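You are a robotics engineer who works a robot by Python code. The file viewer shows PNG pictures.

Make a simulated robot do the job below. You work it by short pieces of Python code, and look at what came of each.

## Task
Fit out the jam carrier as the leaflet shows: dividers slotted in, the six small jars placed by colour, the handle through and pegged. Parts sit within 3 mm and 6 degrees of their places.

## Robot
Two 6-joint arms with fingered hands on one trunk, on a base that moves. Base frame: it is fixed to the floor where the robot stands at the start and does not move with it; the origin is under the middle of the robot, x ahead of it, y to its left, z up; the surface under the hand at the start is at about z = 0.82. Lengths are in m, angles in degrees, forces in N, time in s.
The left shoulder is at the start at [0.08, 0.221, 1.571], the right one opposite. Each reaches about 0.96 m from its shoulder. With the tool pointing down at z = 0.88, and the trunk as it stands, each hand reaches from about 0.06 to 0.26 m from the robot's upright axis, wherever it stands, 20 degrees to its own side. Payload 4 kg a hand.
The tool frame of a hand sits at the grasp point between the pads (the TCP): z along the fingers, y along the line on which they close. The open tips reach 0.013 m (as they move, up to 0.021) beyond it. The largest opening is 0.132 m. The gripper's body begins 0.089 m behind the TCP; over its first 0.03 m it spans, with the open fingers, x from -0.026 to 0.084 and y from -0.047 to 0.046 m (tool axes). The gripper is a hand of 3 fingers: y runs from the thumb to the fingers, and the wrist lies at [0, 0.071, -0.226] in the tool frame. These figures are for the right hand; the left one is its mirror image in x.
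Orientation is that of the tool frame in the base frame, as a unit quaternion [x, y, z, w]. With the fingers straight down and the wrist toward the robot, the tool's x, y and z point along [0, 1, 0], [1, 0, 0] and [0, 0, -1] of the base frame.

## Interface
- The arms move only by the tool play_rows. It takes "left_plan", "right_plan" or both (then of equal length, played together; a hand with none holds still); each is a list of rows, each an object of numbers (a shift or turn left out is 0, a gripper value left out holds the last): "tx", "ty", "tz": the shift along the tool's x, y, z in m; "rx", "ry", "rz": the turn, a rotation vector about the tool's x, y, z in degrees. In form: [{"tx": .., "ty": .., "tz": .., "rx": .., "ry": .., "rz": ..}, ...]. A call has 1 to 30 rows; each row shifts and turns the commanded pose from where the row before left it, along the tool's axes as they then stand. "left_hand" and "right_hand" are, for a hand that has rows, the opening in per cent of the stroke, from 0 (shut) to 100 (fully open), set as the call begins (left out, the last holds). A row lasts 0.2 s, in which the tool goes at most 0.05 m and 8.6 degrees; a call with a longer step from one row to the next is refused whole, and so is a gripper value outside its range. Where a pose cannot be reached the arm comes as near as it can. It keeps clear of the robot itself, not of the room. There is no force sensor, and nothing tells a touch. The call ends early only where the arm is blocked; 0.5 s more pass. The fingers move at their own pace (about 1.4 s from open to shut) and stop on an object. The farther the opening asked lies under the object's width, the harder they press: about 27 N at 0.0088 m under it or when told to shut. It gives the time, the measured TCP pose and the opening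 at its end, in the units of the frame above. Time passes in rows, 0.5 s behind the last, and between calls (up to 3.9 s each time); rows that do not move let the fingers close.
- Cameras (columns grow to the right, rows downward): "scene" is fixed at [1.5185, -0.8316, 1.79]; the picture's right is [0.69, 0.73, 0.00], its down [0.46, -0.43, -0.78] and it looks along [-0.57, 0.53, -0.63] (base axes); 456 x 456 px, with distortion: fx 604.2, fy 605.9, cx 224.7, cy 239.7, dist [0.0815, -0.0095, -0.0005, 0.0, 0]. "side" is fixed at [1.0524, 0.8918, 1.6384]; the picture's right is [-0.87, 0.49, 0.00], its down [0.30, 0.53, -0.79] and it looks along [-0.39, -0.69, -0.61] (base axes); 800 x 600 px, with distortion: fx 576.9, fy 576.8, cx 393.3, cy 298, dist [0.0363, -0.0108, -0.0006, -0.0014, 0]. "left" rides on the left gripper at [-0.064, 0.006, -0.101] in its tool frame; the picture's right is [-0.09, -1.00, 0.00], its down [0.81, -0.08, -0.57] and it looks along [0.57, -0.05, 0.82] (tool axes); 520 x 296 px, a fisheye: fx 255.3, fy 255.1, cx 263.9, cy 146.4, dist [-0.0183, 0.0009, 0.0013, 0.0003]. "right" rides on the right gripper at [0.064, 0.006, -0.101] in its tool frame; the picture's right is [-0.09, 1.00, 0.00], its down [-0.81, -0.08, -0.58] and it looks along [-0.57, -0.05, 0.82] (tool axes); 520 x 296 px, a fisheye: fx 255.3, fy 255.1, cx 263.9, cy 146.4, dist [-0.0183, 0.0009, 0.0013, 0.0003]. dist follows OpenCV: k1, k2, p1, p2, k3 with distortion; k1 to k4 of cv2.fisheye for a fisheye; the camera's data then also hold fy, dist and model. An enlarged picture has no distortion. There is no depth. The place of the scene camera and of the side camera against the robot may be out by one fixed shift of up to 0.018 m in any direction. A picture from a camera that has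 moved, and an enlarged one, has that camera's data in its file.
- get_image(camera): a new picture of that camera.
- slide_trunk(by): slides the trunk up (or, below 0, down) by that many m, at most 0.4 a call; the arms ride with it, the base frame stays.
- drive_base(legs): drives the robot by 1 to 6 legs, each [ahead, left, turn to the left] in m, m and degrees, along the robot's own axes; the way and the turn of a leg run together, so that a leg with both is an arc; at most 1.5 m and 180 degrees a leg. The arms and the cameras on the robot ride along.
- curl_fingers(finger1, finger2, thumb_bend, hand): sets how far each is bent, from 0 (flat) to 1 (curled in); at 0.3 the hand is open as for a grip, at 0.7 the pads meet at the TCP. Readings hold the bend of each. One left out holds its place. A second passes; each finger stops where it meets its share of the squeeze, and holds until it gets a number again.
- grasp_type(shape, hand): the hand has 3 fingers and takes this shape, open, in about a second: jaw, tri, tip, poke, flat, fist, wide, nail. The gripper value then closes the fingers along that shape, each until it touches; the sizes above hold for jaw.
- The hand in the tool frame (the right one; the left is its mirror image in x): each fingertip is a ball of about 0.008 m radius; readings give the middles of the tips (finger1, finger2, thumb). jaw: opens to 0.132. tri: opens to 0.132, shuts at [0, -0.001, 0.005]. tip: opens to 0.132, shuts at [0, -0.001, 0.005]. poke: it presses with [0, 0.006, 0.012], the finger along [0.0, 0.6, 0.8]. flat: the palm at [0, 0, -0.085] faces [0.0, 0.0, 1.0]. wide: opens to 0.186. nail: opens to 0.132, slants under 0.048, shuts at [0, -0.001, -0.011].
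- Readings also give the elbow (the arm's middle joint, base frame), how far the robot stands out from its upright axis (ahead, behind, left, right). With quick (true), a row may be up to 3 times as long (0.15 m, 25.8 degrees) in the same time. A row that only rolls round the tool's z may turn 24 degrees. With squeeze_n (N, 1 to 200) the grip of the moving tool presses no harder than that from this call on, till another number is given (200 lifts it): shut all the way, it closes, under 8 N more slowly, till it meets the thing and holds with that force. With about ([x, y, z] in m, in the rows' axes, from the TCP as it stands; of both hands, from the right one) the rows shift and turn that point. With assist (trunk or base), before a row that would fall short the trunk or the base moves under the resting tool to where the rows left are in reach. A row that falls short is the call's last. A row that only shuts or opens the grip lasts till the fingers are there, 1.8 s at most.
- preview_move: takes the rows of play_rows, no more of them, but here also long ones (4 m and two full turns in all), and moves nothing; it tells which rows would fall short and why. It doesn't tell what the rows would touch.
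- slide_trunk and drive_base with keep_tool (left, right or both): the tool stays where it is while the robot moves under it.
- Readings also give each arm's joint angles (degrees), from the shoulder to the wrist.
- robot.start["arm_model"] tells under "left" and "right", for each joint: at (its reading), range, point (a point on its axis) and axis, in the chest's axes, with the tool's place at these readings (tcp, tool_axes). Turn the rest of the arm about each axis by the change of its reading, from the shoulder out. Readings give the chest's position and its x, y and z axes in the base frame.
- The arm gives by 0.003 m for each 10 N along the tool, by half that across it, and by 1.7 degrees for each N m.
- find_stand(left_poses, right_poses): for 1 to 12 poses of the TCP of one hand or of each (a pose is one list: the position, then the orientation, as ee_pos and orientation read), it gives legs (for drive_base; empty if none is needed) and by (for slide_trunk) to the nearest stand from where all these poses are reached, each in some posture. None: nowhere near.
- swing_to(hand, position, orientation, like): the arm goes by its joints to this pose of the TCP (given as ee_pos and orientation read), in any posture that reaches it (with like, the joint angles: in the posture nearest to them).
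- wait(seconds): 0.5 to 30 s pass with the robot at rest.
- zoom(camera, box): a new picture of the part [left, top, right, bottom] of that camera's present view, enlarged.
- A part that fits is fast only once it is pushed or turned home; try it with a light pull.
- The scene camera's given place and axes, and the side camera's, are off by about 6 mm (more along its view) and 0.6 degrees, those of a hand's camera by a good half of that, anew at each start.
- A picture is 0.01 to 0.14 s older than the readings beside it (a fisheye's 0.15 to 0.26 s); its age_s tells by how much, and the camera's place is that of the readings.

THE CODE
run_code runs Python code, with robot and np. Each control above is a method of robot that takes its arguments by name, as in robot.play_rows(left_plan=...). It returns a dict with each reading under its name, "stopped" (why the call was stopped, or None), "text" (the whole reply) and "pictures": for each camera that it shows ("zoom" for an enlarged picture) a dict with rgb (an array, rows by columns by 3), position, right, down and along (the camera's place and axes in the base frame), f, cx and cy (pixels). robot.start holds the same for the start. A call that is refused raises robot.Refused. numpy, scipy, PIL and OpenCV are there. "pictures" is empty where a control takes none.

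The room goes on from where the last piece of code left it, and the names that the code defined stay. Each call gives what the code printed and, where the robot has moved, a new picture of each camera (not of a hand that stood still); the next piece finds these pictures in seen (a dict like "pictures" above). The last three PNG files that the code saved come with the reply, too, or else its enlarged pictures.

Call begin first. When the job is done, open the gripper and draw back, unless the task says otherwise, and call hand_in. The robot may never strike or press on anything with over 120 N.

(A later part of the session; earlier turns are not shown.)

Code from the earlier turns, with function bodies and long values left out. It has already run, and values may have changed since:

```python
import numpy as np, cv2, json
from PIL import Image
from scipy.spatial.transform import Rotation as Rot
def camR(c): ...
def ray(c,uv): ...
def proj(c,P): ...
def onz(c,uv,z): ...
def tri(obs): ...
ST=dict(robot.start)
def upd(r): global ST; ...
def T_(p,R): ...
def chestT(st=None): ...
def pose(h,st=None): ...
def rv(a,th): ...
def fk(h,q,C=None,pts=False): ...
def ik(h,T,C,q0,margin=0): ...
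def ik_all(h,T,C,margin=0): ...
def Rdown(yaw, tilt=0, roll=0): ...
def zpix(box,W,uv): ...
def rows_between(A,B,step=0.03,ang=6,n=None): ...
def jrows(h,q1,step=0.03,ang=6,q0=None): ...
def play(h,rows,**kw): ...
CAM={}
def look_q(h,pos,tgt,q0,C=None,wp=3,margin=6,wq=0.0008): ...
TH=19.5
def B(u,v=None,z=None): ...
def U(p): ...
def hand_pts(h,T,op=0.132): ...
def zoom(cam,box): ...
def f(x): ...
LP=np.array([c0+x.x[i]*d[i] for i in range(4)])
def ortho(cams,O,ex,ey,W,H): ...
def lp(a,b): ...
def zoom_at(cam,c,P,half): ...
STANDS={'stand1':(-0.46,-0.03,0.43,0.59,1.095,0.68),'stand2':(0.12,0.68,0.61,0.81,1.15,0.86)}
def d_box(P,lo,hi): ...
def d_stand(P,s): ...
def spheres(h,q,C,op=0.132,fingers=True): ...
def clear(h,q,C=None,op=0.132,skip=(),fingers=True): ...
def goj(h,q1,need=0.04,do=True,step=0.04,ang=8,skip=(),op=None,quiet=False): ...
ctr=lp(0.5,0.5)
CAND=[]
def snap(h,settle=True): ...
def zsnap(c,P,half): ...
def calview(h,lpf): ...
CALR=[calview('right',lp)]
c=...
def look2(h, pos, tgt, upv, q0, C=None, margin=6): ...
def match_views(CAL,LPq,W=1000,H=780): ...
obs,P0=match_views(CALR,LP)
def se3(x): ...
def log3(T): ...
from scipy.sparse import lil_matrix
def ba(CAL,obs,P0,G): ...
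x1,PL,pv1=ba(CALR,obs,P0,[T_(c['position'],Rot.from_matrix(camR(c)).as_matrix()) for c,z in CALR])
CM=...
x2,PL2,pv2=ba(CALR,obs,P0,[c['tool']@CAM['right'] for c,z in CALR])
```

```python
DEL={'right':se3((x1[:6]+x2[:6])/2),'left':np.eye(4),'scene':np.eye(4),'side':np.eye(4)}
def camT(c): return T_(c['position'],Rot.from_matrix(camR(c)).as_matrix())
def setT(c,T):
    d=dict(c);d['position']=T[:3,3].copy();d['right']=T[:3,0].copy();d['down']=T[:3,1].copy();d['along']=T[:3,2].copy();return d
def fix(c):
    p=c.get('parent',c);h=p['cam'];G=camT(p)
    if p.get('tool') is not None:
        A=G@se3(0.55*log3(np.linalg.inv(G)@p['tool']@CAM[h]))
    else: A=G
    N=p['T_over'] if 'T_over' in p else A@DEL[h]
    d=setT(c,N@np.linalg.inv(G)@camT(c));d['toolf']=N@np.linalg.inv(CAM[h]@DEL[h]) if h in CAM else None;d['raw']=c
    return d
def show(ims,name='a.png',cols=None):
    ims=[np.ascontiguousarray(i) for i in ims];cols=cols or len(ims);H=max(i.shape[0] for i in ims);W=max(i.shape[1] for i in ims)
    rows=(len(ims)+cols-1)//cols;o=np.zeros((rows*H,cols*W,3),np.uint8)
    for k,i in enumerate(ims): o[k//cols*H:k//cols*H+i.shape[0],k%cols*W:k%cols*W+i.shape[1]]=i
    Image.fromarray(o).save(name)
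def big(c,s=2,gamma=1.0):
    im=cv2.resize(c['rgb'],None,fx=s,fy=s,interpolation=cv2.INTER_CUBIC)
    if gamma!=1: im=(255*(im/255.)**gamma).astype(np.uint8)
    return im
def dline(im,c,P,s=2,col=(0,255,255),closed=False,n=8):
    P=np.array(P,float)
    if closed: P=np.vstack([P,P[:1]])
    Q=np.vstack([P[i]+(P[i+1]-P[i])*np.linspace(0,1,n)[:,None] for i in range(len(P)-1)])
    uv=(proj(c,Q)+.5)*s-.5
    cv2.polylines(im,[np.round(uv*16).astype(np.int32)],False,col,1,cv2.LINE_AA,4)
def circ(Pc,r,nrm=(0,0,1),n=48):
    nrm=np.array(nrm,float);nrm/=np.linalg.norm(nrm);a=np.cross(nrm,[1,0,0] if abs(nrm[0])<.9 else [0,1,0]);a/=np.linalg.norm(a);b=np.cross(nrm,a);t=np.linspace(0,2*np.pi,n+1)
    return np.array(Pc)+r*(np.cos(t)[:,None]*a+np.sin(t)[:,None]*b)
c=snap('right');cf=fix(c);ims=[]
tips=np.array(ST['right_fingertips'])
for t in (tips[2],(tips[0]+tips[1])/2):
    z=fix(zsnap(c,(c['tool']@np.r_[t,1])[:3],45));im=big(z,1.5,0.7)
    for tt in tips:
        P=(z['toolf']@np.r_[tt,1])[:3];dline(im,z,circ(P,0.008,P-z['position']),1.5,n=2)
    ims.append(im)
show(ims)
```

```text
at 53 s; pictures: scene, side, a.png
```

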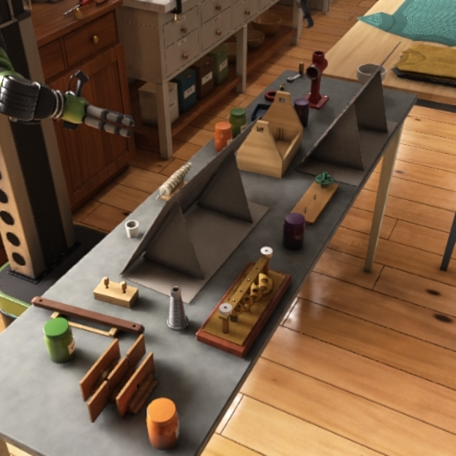

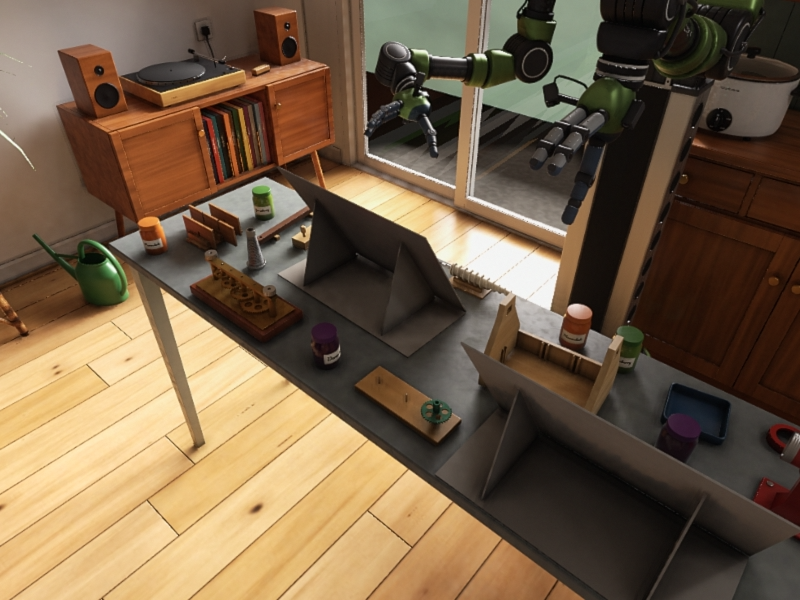

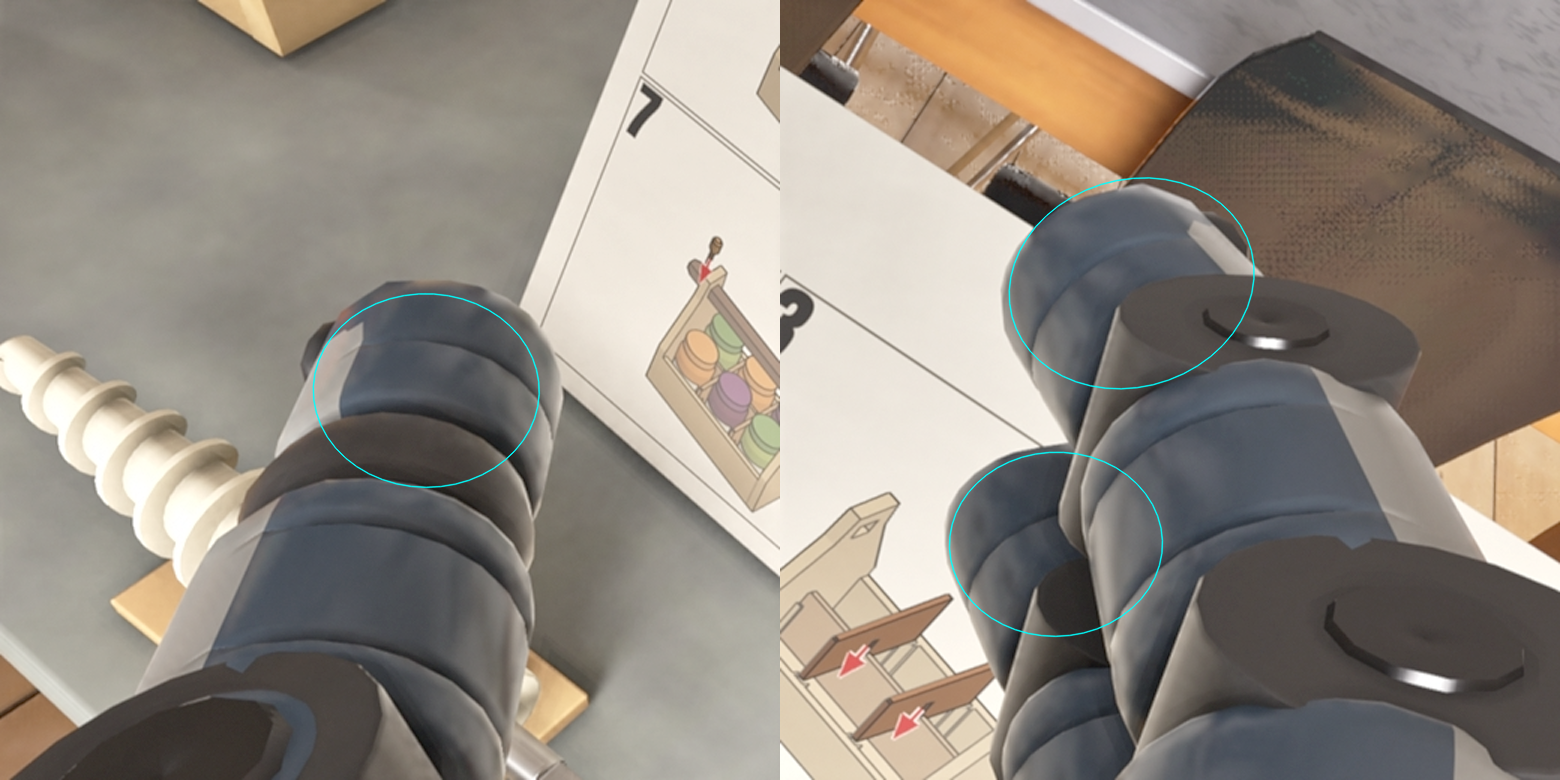

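```python
def base_uv():
    x,y,hd=ST['robot x, y, heading'];p=U([x,y,0]);return np.array([p[0],p[1],hd-TH])
def drive_to(u,v,hd=0,**kw):
    x,y,h0=ST['robot x, y, heading'];d=B(u,v,0)-[x,y,0];d=rv([0,0,1],np.radians(-h0))@d;dh=hd+TH-h0
    legs=[]
    if abs(dh)<1.5: legs=[[float(d[0]),float(d[1]),float(dh)]]
    else:
        # arc: pre-rotate the chord by half the turn
        a=np.radians(dh);d2=rv([0,0,1],-a/2)@d*(a/2)/np.sin(a/2);legs=[[float(d2[0]),float(d2[1]),float(dh)]]
    r=upd(robot.drive_base(legs=legs,**kw));print('base',base_uv());return r
r=goj('right',(5,15,0,105,0,-80,-120))
print(base_uv(),U(ST['chest position']))
drive_to(-0.17,-0.46)
for pos,dn in [((0.22,-0.25,1.24),(1,0,1)),((0.28,-0.25,1.22),(1,0,1)),((0.36,-0.25,1.14),(1,0,1)),((0.28,-0.25,1.22),(0,-1,0)),((0.28,-0.05,1.22),(1,0,1)),((0.28,-0.45,1.22),(0,-1,0)),((0.42,-0.25,1.32),(1,0,1)),((0.3,-0.2,1.22),(-1,0,-1)),((0.3,-0.2,1.22),(-1,1,-1)),((0.3,-0.2,1.22),(-1,-1,-1)),((0.32,0.0,1.2),(-1,0,-1))]:
    T=look2('left',B(pos),ctr,B(dn),None)
    print(pos,dn,[(np.round(q).astype(int).tolist(),round(clear('left',q)[0],2)) for q in ik_all('left',T,chestT(),3)])
```

```text
rows 21 clear (np.float64(0.0906647585781649), 'stand1', np.int64(10))
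right [5.2, 15.1, 0.0, 104.7, 0.1, -80.2, -120.1] [ 0.4648 -0.1891  1.1708]
[-0.1825  0.0022  0.    ] [-0.1739 -0.0005  1.5861]
base [-0.1651 -0.4778 -0.1   ]
(0.22, -0.25, 1.24) (1, 0, 1) [([-12, 1, 0, 123, -47, -112, -102], np.float64(0.23)), ([-12, 1, 0, 123, 133, 112, 78], np.float64(0.23))]
(0.28, -0.25, 1.22) (1, 0, 1) [([-10, 9, 0, 109, -45, -110, -102], np.float64(0.2)), ([-10, 9, 0, 109, 135, 110, 78], np.float64(0.2))]
(0.36, -0.25, 1.14) (1, 0, 1) [([-8, 19, 0, 81, -42, -97, -92], np.float64(0.09)), ([-8, 19, 0, 81, 138, 97, 88], np.float64(0.09))]
(0.28, -0.25, 1.22) (0, -1, 0) [([-24, -13, 0, 112, 103, 49, 45], np.float64(0.16)), ([-24, -13, 0, 112, -77, -49, -135], np.float64(0.16))]
(0.28, -0.05, 1.22) (1, 0, 1) [([23, 12, 0, 109, -6, -98, -137], np.float64(0.14))]
(0.28, -0.45, 1.22) (0, -1, 0) [([-47, 13, 0, 74, 82, 90, 44], np.float64(0.05)), ([-47, 13, 0, 74, -98, -90, -136], np.float64(0.05))]
(0.42, -0.25, 1.32) (1, 0, 1) []
(0.3, -0.2, 1.22) (-1, 0, -1) [([27, -14, 0, 107, 77, -76, 17], np.float64(0.18)), ([27, -14, 0, 107, -103, 76, -163], np.float64(0.18))]
(0.3, -0.2, 1.22) (-1, 1, -1) [([31, -3, 0, 102, 63, -104, -2], np.float64(0.16))]
(0.3, -0.2, 1.22) (-1, -1, -1) [([12, -21, 0, 112, 83, -35, 37], np.float64(0.18)), ([13, -21, 0, 112, -97, 35, -143], np.float64(0.18))]
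(0.32, 0.0, 1.2) (-1, 0, -1) []
at 61 s; pictures: scene, right, left, side
```

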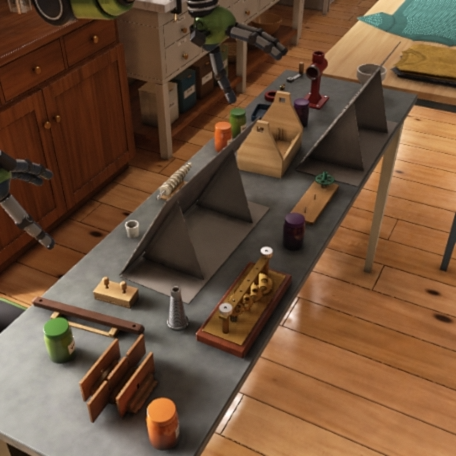

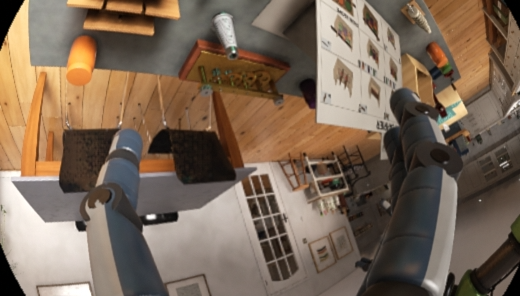

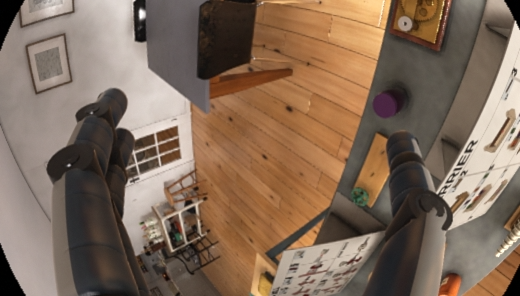

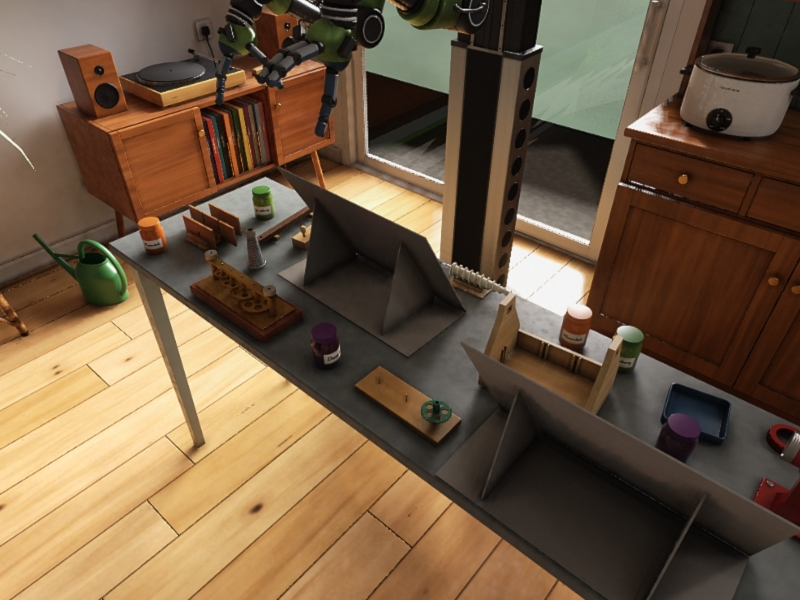

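```python
CALL=[]
seq=[(0,25,0,105,-20,-100,-50,0),(-12,1,0,123,-47,-108,-102,1),(-10,9,0,109,-45,-108,-102,1),(-8,19,0,81,-42,-97,-92,1),(23,12,0,109,-6,-98,-137,1),(0,0,0,115,-40,-75,-125,1),(-24,-13,0,112,-77,-49,-135,1),(-42,8,0,82,-95,-83,-136,1),(0,0,0,108,0,-60,-50,0),(12,-21,0,112,83,-35,37,1),(27,-14,0,107,77,-76,17,1),(31,-3,0,102,63,-104,-2,1)]
for s in seq:
    r=goj('left',s[:7],quiet=True)
    if not r: print('skip',s);continue
    if s[7]: CALL.append(calview('left',lp))
print(len(CALL),ST['left_joint angles'])
CM=np.array([log3(np.linalg.inv(CAM['left'])@np.linalg.inv(c['tool'])@camT(c)) for c,z in CALL]);print(CM.mean(0),CM.std(0))
CAM['left']=CAM['left']@se3(CM.mean(0));CAM['left'][:3,:3]=Rot.from_matrix(CAM['left'][:3,:3]).as_matrix();print(CAM)
def avgT(c): G=camT(c);return G@se3(0.55*log3(np.linalg.inv(G)@c['tool']@CAM[c['cam']]))
obsA,P0A=match_views(CALR+CALL,LP);nR=len(CALR);print(np.bincount([o[0] for o in obsA]))
xr,PLr,_=ba(CALR,[o for o in obsA if o[0]<nR],P0A,[avgT(c) for c,z in CALR])
xl,PLl,_=ba(CALL,[(o[0]-nR,o[1],o[2]) for o in obsA if o[0]>=nR],P0A,[avgT(c) for c,z in CALL])
def used(obs):
    J=np.array([o[1] for o in obs]);return np.where(np.bincount(J,minlength=len(P0A))>=4)[0]
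ur=used([o for o in obsA if o[0]<nR]);ul=used([o for o in obsA if o[0]>=nR]);cm=np.intersect1d(ur,ul)
dd=U(PLl[np.searchsorted(ul,cm)]-PLr[np.searchsorted(ur,cm)]);print('left-right leaflet diff mm',np.median(dd,0)*1e3,dd.std(0)*1e3)
show([c['rgb'] for c,z in CALL],cols=3)
```

```text
10 [30.8, -2.9, 0.0, 102.0, 63.2, -103.8, -1.7]
[-0.0012 -0.0004  0.0006  0.0003 -0.0007  0.0006] [0.0006 0.0008 0.0005 0.0021 0.0013 0.0009]
{'left': array([[-0.0926,  0.814 ,  0.5734, -0.0642],
       [-0.9957, -0.0759, -0.0531,  0.0061],
       [ 0.0003, -0.5758,  0.8176, -0.1004],
       [ 0.    ,  0.    ,  0.    ,  1.    ]]), 'right': array([[-0.0925, -0.8147, -0.5725,  0.0645],
       [ 0.9957, -0.0759, -0.0528,  0.006 ],
       [-0.0004, -0.5749,  0.8182, -0.1012],
       [ 0.    ,  0.    ,  0.    ,  1.    ]])}
[204 201 195 187 191 198 199 200 197 122 199 180 192 189 193 187 113 193 183 198 197 189 194 181]
median err mrad 0.11912710187576286 delta mm [ 1.7539 -1.3656  0.7546] deg [-0.1166 -0.1662 -0.2881] sd [0.193  0.1927 1.3583] [0.0274 0.0272 0.0789]
per-view rms mm [0.4172 0.4837 0.4422] deg [0.0406 0.0252 0.0472]
median err mrad 0.12515299424157394 delta mm [ 1.6258 -1.8112  4.1983] deg [0.1891 0.0609 0.0714] sd [0.2065 0.2069 1.5125] [0.0295 0.0294 0.0938]
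per-view rms mm [0.3567 0.3717 0.3194] deg [0.0699 0.0508 0.0388]
left-right leaflet diff mm [-0.9686 -0.4754  0.8277] [1.6831 1.6767 1.5337]
at 96 s; pictures: scene, left, side, a.png
```

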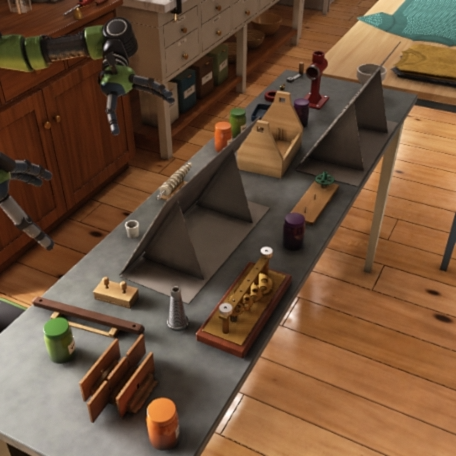

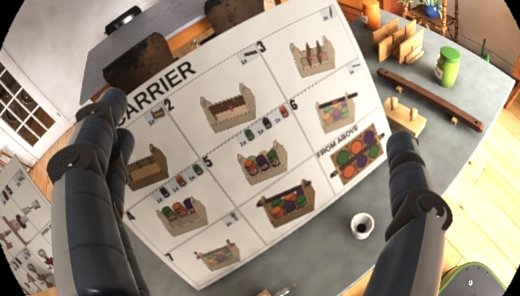

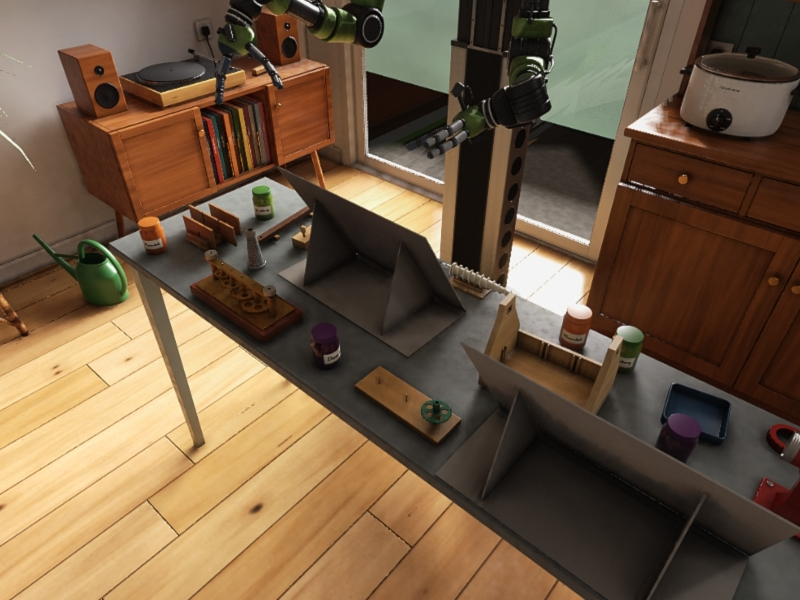

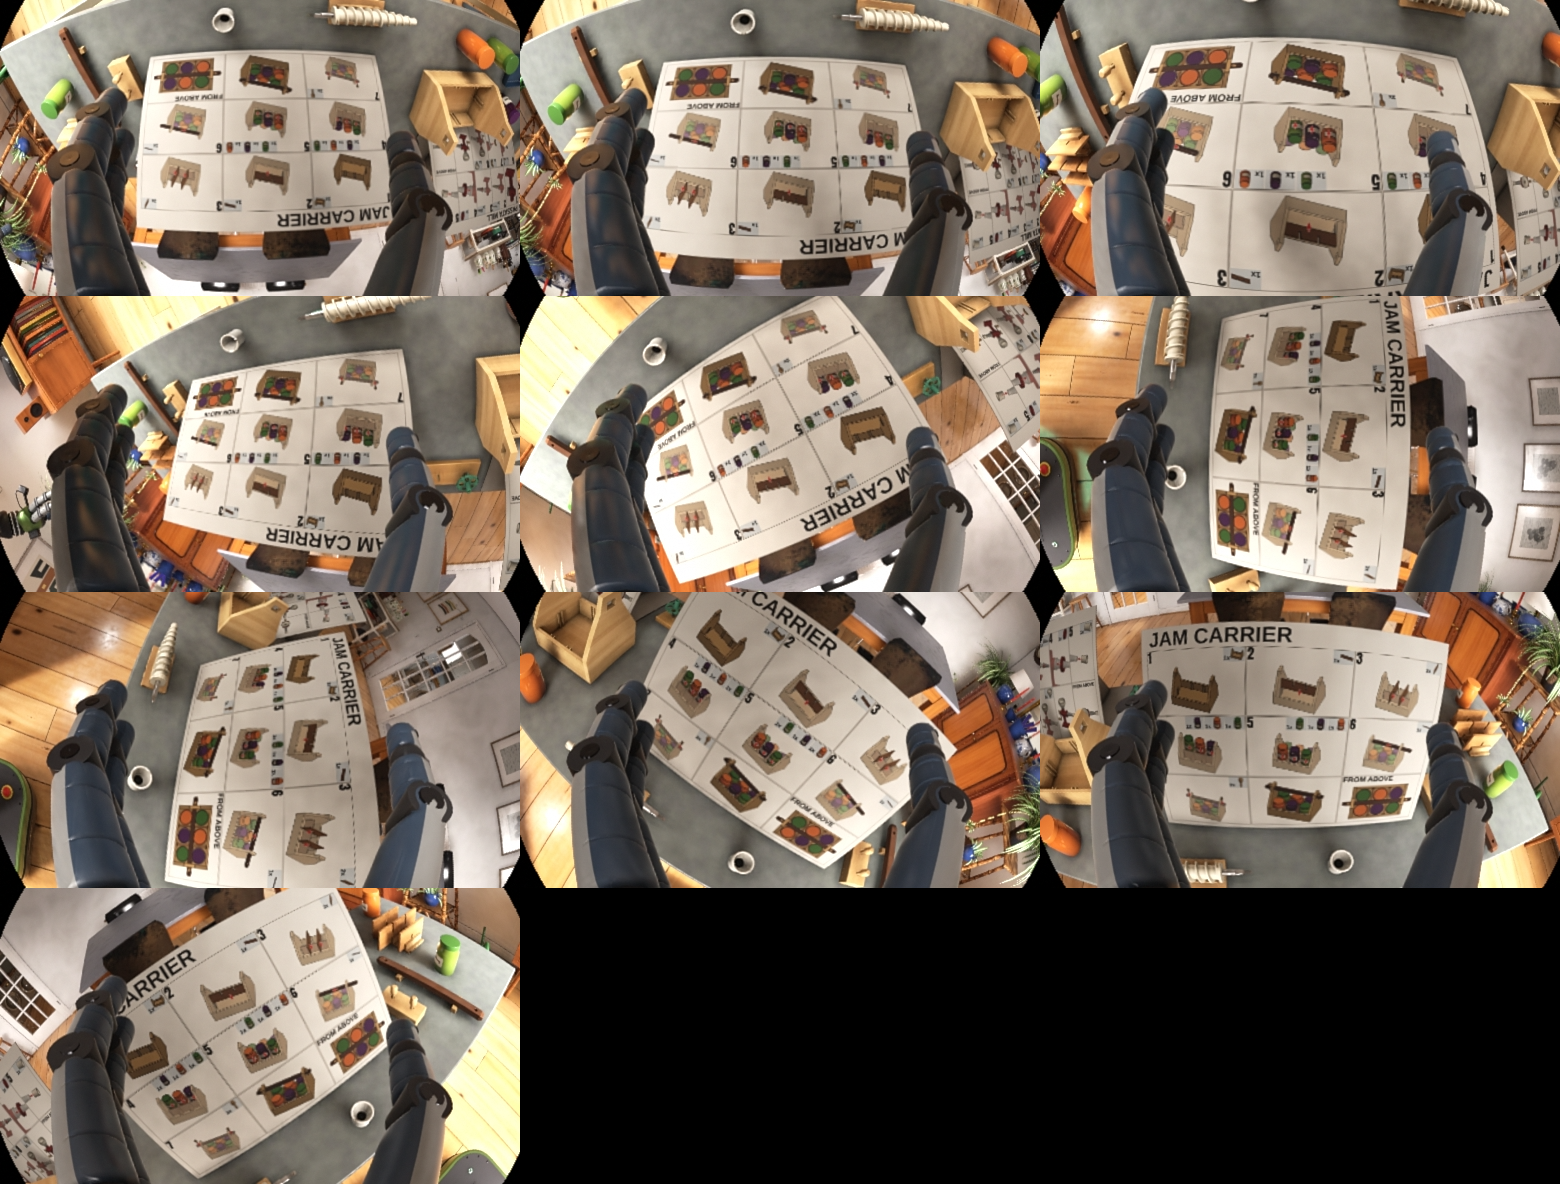

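```python
xr_=xr[:6].copy();xr_[2]=0.0003;xl_=xl[:6].copy();xl_[2]=0.0047
DEL['right']=se3(xr_);DEL['left']=se3(xl_)
PARK=(55,5,0,130,0,-55,0)
F,P=fk('left',PARK,chestT(),True);print(U(F[:3,3]),U(P[3]),U(P[5]))
r=goj('left',PARK)
def best_q(h,T,C=None,qref=None,margin=3):
    C=chestT() if C is None else C;qref=np.array(ST[h+'_joint angles'] if qref is None else qref)
    s=ik_all(h,T,C,margin)
    q,e=ik(h,T,C,qref,margin)
    if e<2e-3: s.append(q)
    return min(s,key=lambda q:np.abs(q-qref).max()) if s else None
for pos,tgt in [((0.45,-0.68,1.15),(0.6,-0.72,0.85)),((0.36,-0.62,1.12),(0.46,-0.62,0.84)),((0.6,-0.85,1.15),(0.62,-0.72,0.85)),((0.55,-0.6,1.15),(0.62,-0.72,0.85))]:
    q,e=look_q('right',B(pos),B(tgt),(5,15,0,90,0,-90,-130),wq=0.001);print(np.round(q),round(e,3),clear('right',q))
```

```text
[0.2392 0.2124 1.4827] [-0.0474 -0.1962  1.2156] [0.1066 0.0236 1.4309]
rows 17 clear (np.float64(0.16424526042920426), 'stand1', np.int64(11))
left [55.4, 4.5, 0.0, 130.3, 0.8, -54.6, -0.6] [0.2434 0.2111 1.4797]
[ -16.   31.    0.   53.  -64.  -77. -113.] 0.015 (np.float64(0.08038705478294662), 'partsR', np.int64(12))
[ -21.   24.    0.   64.  -49.  -95. -107.] 0.009 (np.float64(0.06041429757348705), 'partsR', np.int64(12))
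[   5.   50.    0.   27.  -20.  -42. -166.] 0.039 (np.float64(0.10617506530044986), 'partsR', np.int64(10))
[ -20.   32.    0.   43.  -70.  -38. -166.] 0.014 (np.float64(0.0598777544769528), 'stand1', np.int64(8))
at 100 s; pictures: scene, left, side
```

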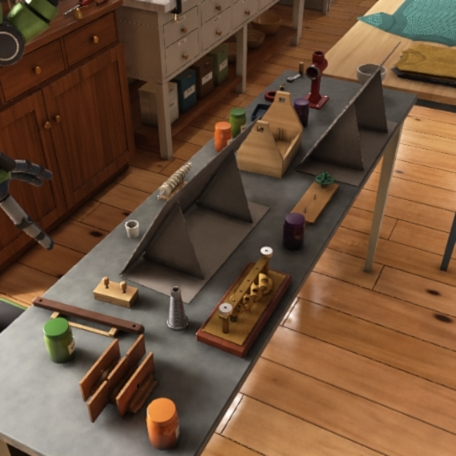

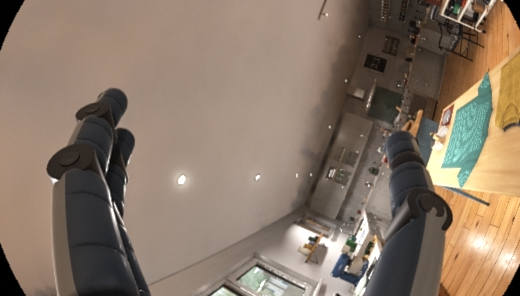

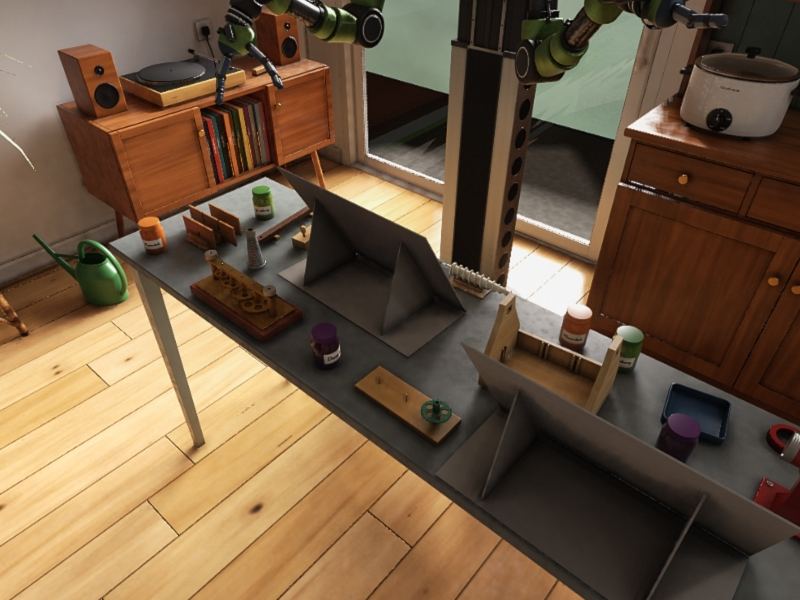

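```python
def survey(h,pts,half=60):
    c=snap(h);zs=[zsnap(c,B(p),half) for p in pts];return fix(c),[fix(z) if z is not None else None for z in zs]
PT=[(0.62,-0.73,0.86),(0.45,-0.62,0.84),(0.47,-0.53,0.85)]
SV=[]
for q in [(-21,24,0,64,-49,-95,-107),(-16,31,0,53,-64,-77,-113),(5,50,0,30,-20,-42,-160),(-20,32,0,45,-70,-38,-160)]:
    if goj('right',q,quiet=True): SV.append(survey('right',PT,75))
show([c['rgb'] for c,z in SV],'a.png',2)
show([z[0]['rgb'] for c,z in SV if z[0] is not None],'b.png',2)
```

```text
at 112 s; pictures: scene, right, side, a.png, b.png
```

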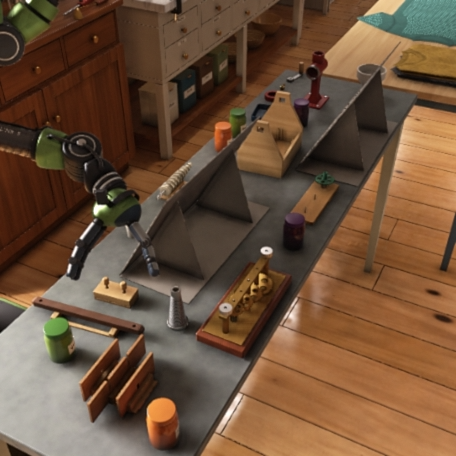

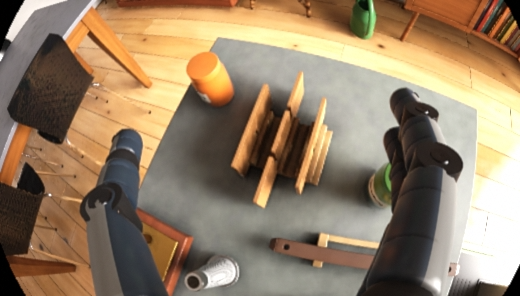

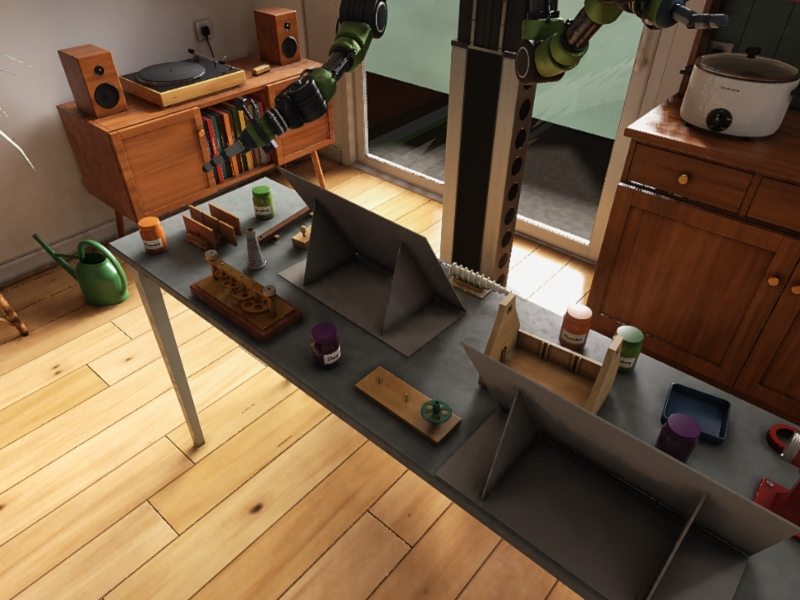

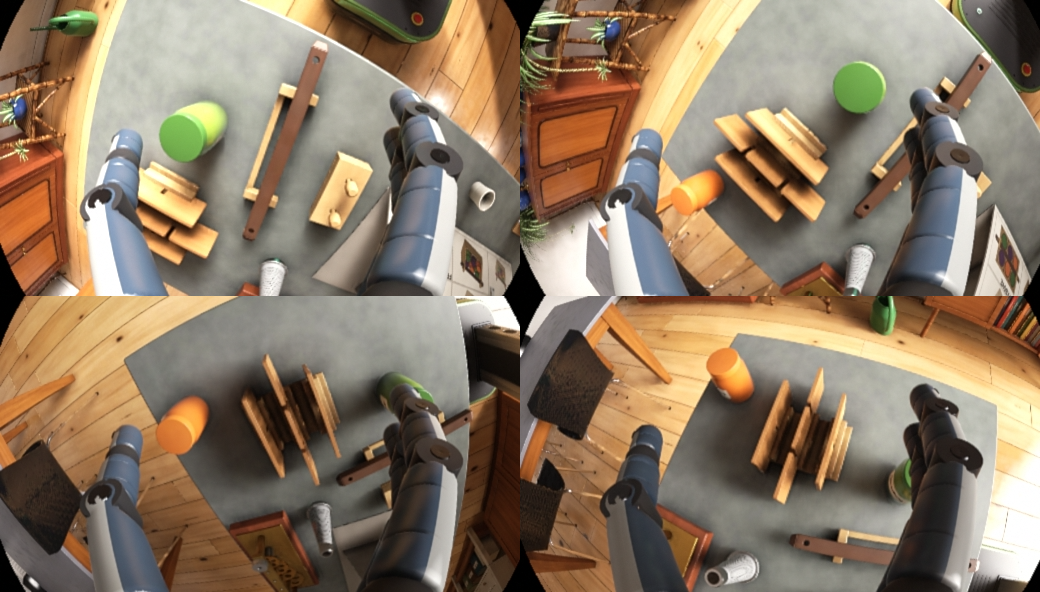

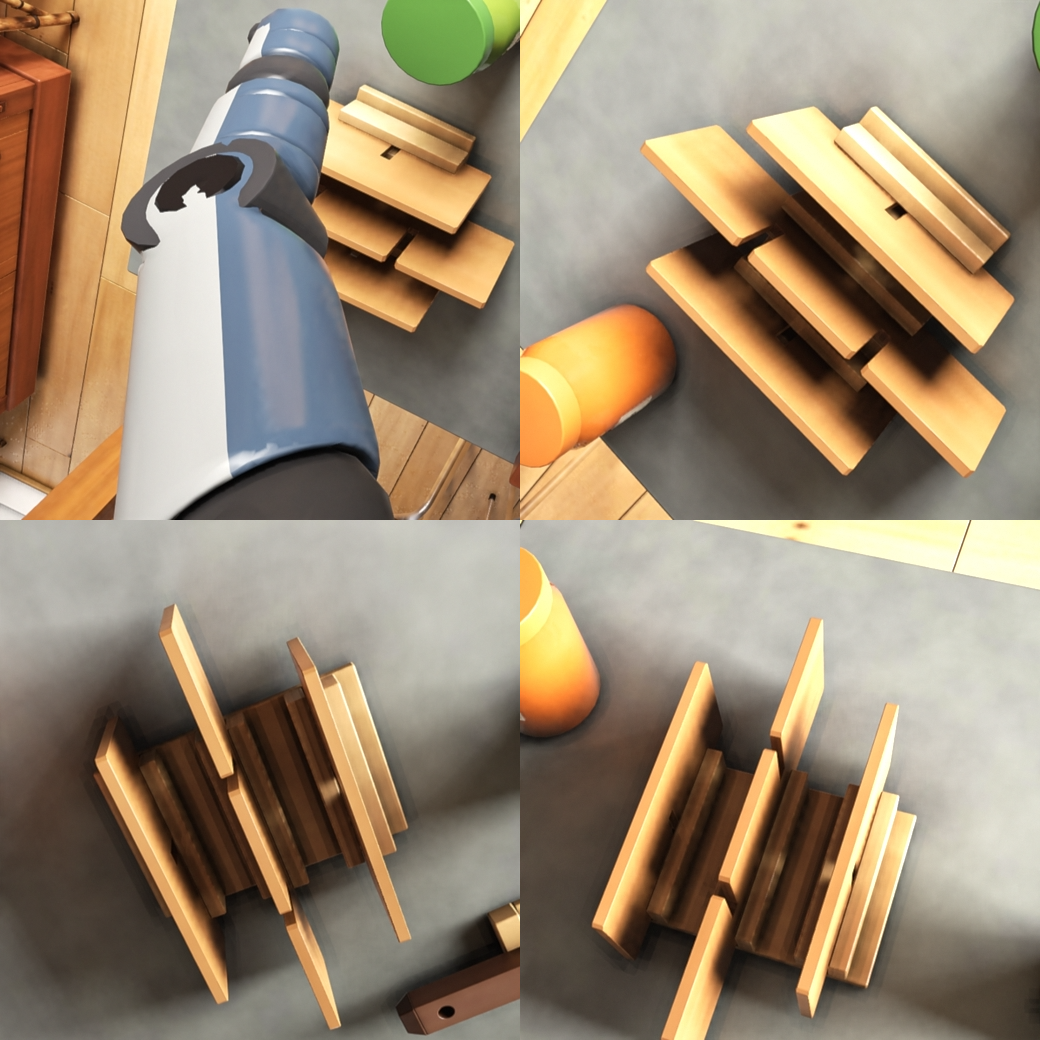

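```python
z1,z2,z3=SV[1][1][0],SV[2][1][0],SV[3][1][0]
def t3(a,b,c):
    o=[]
    if a: o.append((z1,(a[0]-520,a[1])))
    if b: o.append((z2,(b[0],b[1]-520)))
    if c: o.append((z3,(c[0]-520,c[1]-520)))
    P,r=tri(o);return U(P),r*1e3
E={}
for n,a,b,c in [('L-',(645,147),(165,631),(817,620)),('L+',(968,474),(337,1027),None),('N-',(750,127),(308,671),(892,706)),('N+',(976,349),(405,939),(803,993)),('F-',(650,266),(103,758),(701,664)),('F+',(849,471),(224,1001),(599,925)),
   ('Ln1',(738,242),(227,775),(777,737)),('Ln2',(751,256),(234,791),(769,751)),('Ln3',(851,356),(284,909),(725,880)),('Ln4',(864,370),(291,926),(716,898))]:
    E[n],r=t3(a,b,c);print(n,E[n],r)
for k in 'LNF':
    d=E[k+'+']-E[k+'-'];print(k,np.linalg.norm(d),np.degrees(np.arctan2(-d[0],d[1])),(E[k+'+']+E[k+'-'])/2)
def topmap(cams,u0,u1,v0,v1,z,res=0.0005,grid=0.02,gamma=1.0):
    # picture: up=+u, left=+v
    W=int(round((v1-v0)/res));H=int(round((u1-u0)/res))
    im=ortho(cams,B(u1,v1,z),B(0,v0-v1,0),B(u0-u1,0,0),W,H)
    if gamma!=1: im=(255*(im/255.)**gamma).astype(np.uint8)
    ov=im.copy()
    if grid:
        for v in np.arange(np.ceil(v0/grid)*grid,v1,grid):
            x=int(round((v1-v)/res-.5));cv2.line(ov,(x,0),(x,H),(0,255,255),1);cv2.putText(im,'%.2f'%v,(x+2,12),0,0.35,(0,0,255),1)
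        for u in np.arange(np.ceil(u0/grid)*grid,u1,grid):
            y=int(round((u1-u)/res-.5));cv2.line(ov,(0,y),(W,y),(0,255,255),1);cv2.putText(im,'%.2f'%u,(2,y-2),0,0.35,(0,0,255),1)
    return cv2.addWeighted(im,0.75,ov,0.25,0)
show([topmap([SV[i][0]],0.28,0.82,-0.86,-0.44,0.85,0.0007,0.05) for i in(0,1)],'a.png')
show([z[k]['rgb'] for k in (1,2) for c,z in SV[:2] if z[k] is not None],'b.png',2)
```

```text
L- [ 0.6225 -0.8025  0.8782] [1.2512 0.8455 1.4268]
L+ [ 0.6174 -0.6212  0.8791] [0.3789 0.3789]
N- [ 0.5817 -0.772   0.8788] [0.7608 0.836  1.2841]
N+ [ 0.5781 -0.6542  0.8789] [0.8369 0.7448 1.1987]
F- [ 0.6611 -0.7697  0.8788] [0.8696 0.4558 0.7735]
F+ [ 0.6573 -0.6521  0.8796] [1.1329 0.7316 1.1277]
Ln1 [ 0.6206 -0.7469  0.8788] [0.8567 0.9528 1.575 ]
Ln2 [ 0.6209 -0.7398  0.8788] [1.1344 0.6389 1.0458]
Ln3 [ 0.6194 -0.6845  0.8779] [1.4232 0.9402 1.4891]
Ln4 [ 0.6193 -0.6767  0.8788] [0.8744 0.6016 0.9411]
L 0.18145934533406474 1.5927000030888527 [ 0.62   -0.7119  0.8786]
N 0.1178760604583452 1.7400203239650618 [ 0.5799 -0.7131  0.8788]
F 0.11767104231142117 1.8522979221282916 [ 0.6592 -0.7109  0.8792]
at 112 s; pictures: a.png, b.png
```

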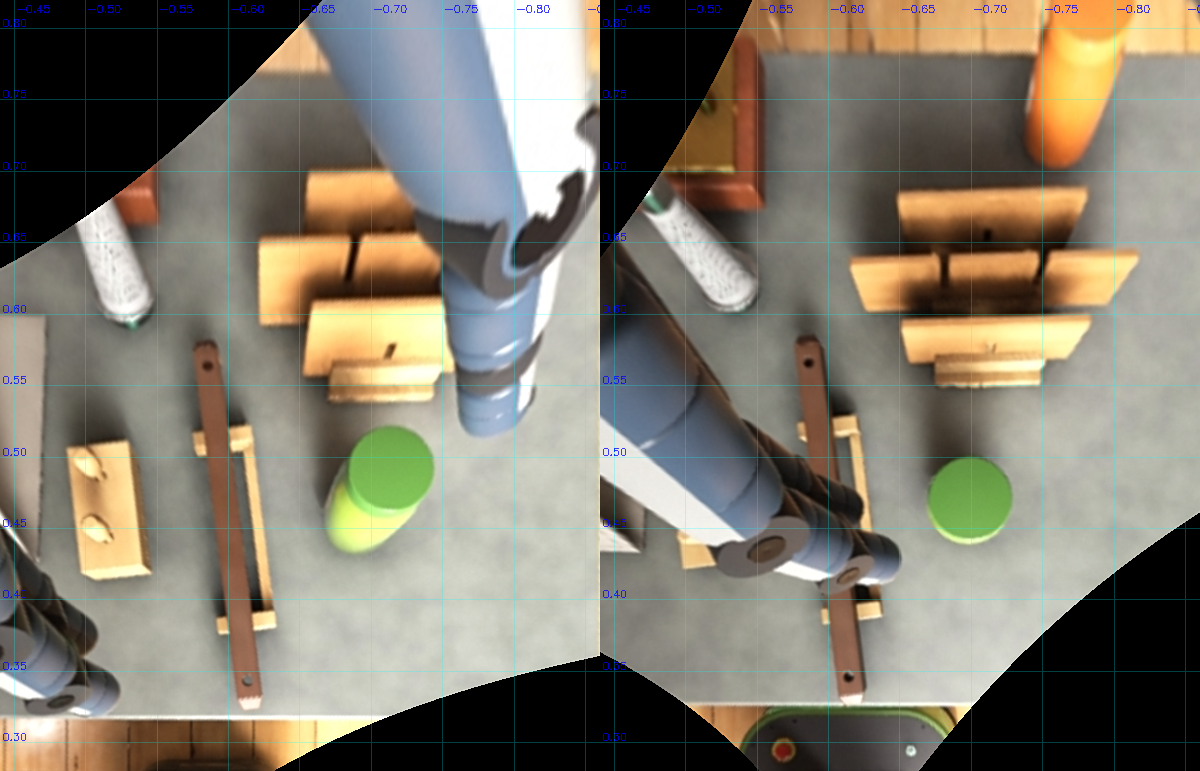

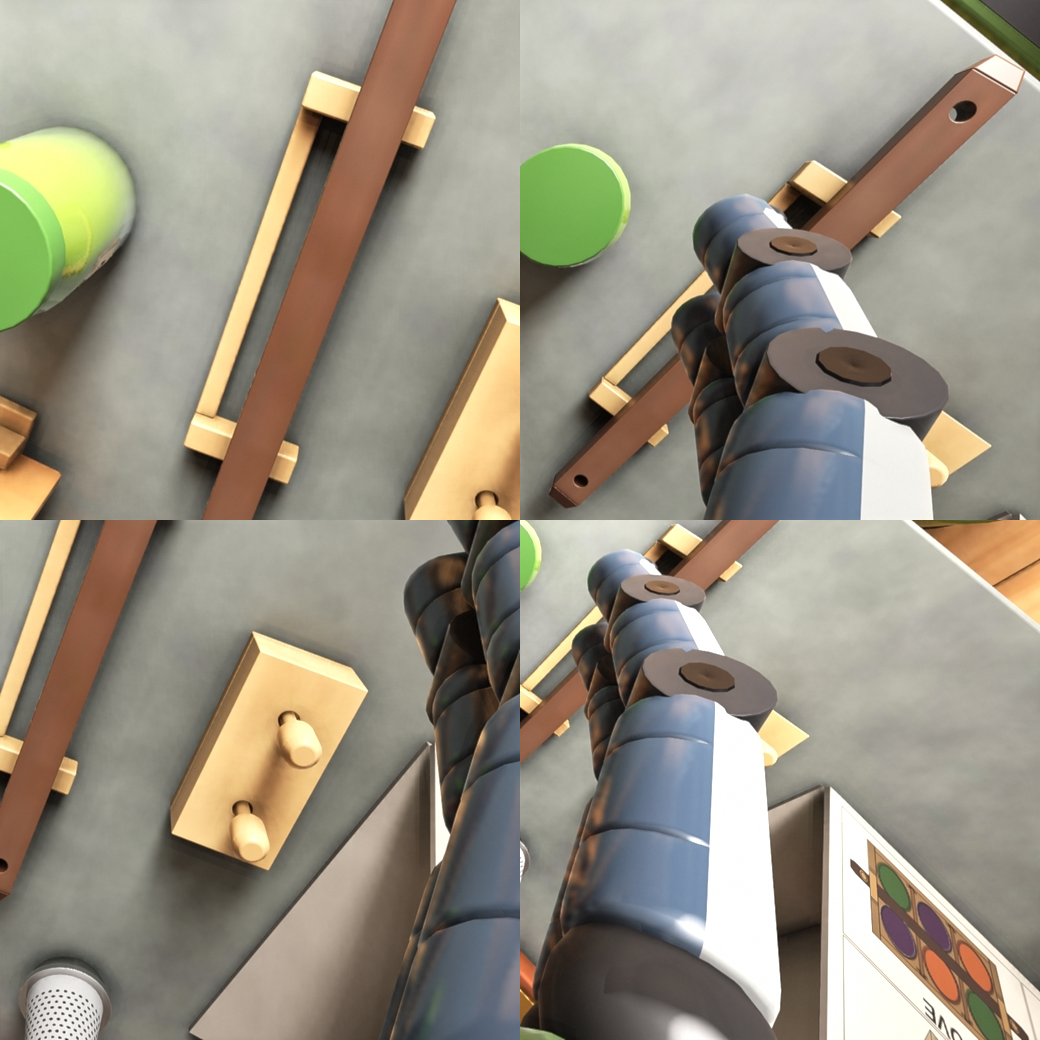

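```python
def C_at(u,v,hd=0,z=None):
    C=chestT();b=base_uv();z=C[2,3] if z is None else z
    D=T_(B(u,v,0),rv([0,0,1],np.radians(hd-b[2])))@T_(-B(b[0],b[1],0),np.eye(3));C=D@C;C[2,3]=z;return C
def drive_chk(u,v,hd=0,need=0.04,skip=(),**kw):
    b=base_uv();w=(9,)
    for t in np.linspace(0,1,40):
        C=C_at(*(b+(np.array([u,v,hd])-b)*t))
        for h in('left','right'):
            c=clear(h,ST[h+'_joint angles'],C,ST[h+'_opening'],skip)
            if c[0]<w[0]: w=c+(h,t)
    print('drive clear',w)
    if w[0]<need: print('too near');return None
    return drive_to(u,v,hd,**kw)
TRANS=(5,15,0,108,0,-80,-120)
goj('right',TRANS)
drive_chk(-0.15,0.40)
for pos,tgt in [((0.38,0.2,1.17),(0.5,0.2,0.85)),((0.45,0.06,1.17),(0.5,0.22,0.85)),((0.45,0.36,1.17),(0.5,0.2,0.85)),((0.56,0.2,1.18),(0.48,0.2,0.85)),((0.28,0.2,1.1),(0.5,0.2,0.9))]:
  for j7 in(-130,130):
    q,e=look_q('right',B(pos),B(tgt),(5,15,0,90,0,-90,j7),wq=0.001);print(np.round(q),round(e,3),clear('right',q))
```

```text
rows 18 clear (np.float64(0.07369853863183662), 'stand1', np.int64(8))
right [5.0, 15.1, 0.0, 107.8, 0.0, -80.0, -120.0] [ 0.4781 -0.6664  1.1949]
drive clear (np.float64(0.09091914597486736), 'stand1', np.int64(10), 'right', np.float64(0.7692307692307692))
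base [-0.1495  0.4091  0.    ]
[ -13.   23.    0.   75.  -48.  -99. -114.] 0.006 (np.float64(0.022468565729572794), 'carrier', np.int64(12))
[-10. -10.   0. 104.  -2. -25. 129.] 0.01 (np.float64(0.01484731978178789), 'carrier', np.int64(12))
[   4.   27.    0.   73.  -21.  -82. -151.] 0.004 (np.float64(0.02140429722129382), 'carrier', np.int64(10))
[  9.   7.   0.  97.  13. -52. 150.] 0.005 (np.float64(0.020227315900918204), 'carrier', np.int64(12))
[ -34.   22.    0.   61.  -68.  -65. -166.] 0.008 (np.float64(0.037997561624715355), 'carrier', np.int64(12))
[-25.   6.   0.  92. -11. -55. 108.] 0.005 (np.float64(0.012639069735753556), 'carrier', np.int64(10))
[ -13.   44.    0.   39.  -39.  -70. -166.] 0.016 (np.float64(0.022192905713496976), 'carrier', np.int64(10))
[ -6.  23.   0.  77.   6. -65. 125.] 0.002 (np.float64(0.024676322567153026), 'carrier', np.int64(10))
[ -6.   3.   0.  99. -29. -97. -77.] 0.008 (np.float64(0.00305549543072243), 'carrier', np.int64(10))
[-11. -19.   0.  86.  -5.  26. 123.] 0.018 (np.float64(0.017573219673109326), 'carrier', np.int64(11))
at 122 s; pictures: scene, right, left, side
```

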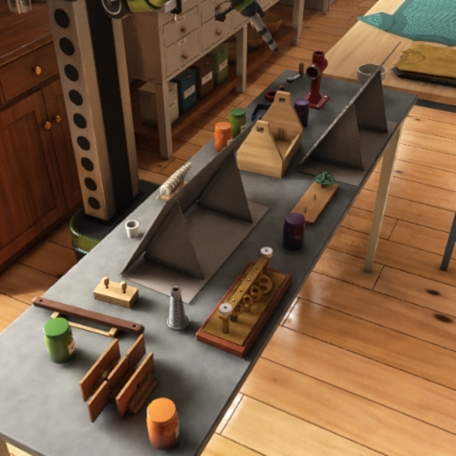

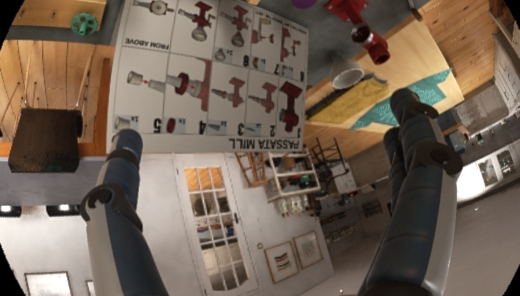

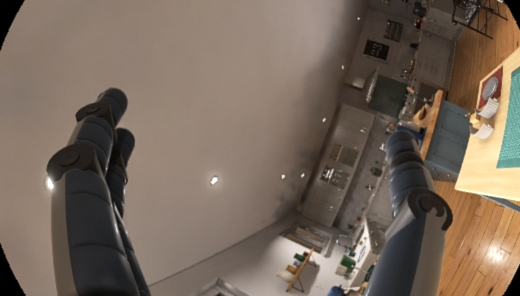

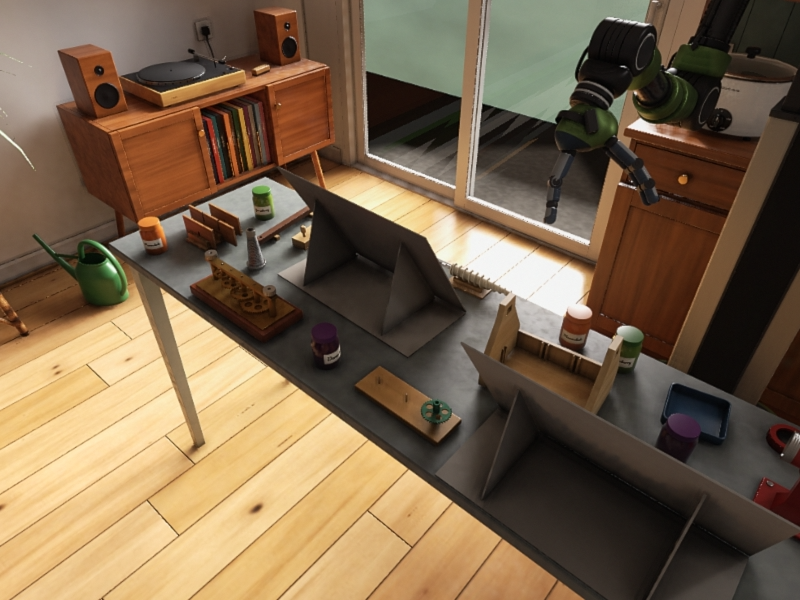

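```python
PT=[(0.5,0.2,0.88),(0.5,0.12,0.9),(0.5,0.28,0.9)]
CV=[]
for pos,tgt in [((0.36,0.2,1.19),(0.5,0.2,0.87)),((0.45,0.04,1.2),(0.5,0.22,0.87)),((0.56,0.2,1.21),(0.48,0.2,0.87)),((0.45,0.38,1.2),(0.5,0.2,0.87))]:
    q,e=look_q('right',B(pos),B(tgt),(5,15,0,90,0,-90,-130),wq=0.001)
    if goj('right',q,need=0.03): CV.append(survey('right',PT,85))
show([c['rgb'] for c,z in CV],'a.png',2)
show([big(z[0],1.5) for c,z in CV if z[0] is not None],'b.png',2)
```

```text
rows 8 clear (np.float64(0.04722342163874161), 'carrier', np.int64(12))
right [-12.1, 20.8, 0.0, 82.8, -46.3, -105.8, -111.0] [0.4079 0.2017 1.0752]
rows 6 clear (np.float64(0.04506870007843967), 'carrier', np.int64(10))
right [6.7, 28.8, 0.0, 76.5, -17.9, -88.0, -153.6] [0.4652 0.0941 1.0935]
rows 6 clear (np.float64(0.044301555104876995), 'carrier', np.int64(10))
right [-13.3, 44.8, 0.0, 41.4, -39.6, -74.6, -165.9] [0.5362 0.1955 1.0913]
rows 6 clear (np.float64(0.05089648374616463), 'carrier', np.int64(10))
right [-36.3, 24.9, 0.0, 60.9, -69.6, -71.5, -166.1] [0.4669 0.3187 1.0967]
at 133 s; pictures: scene, right, side, a.png, b.png
```

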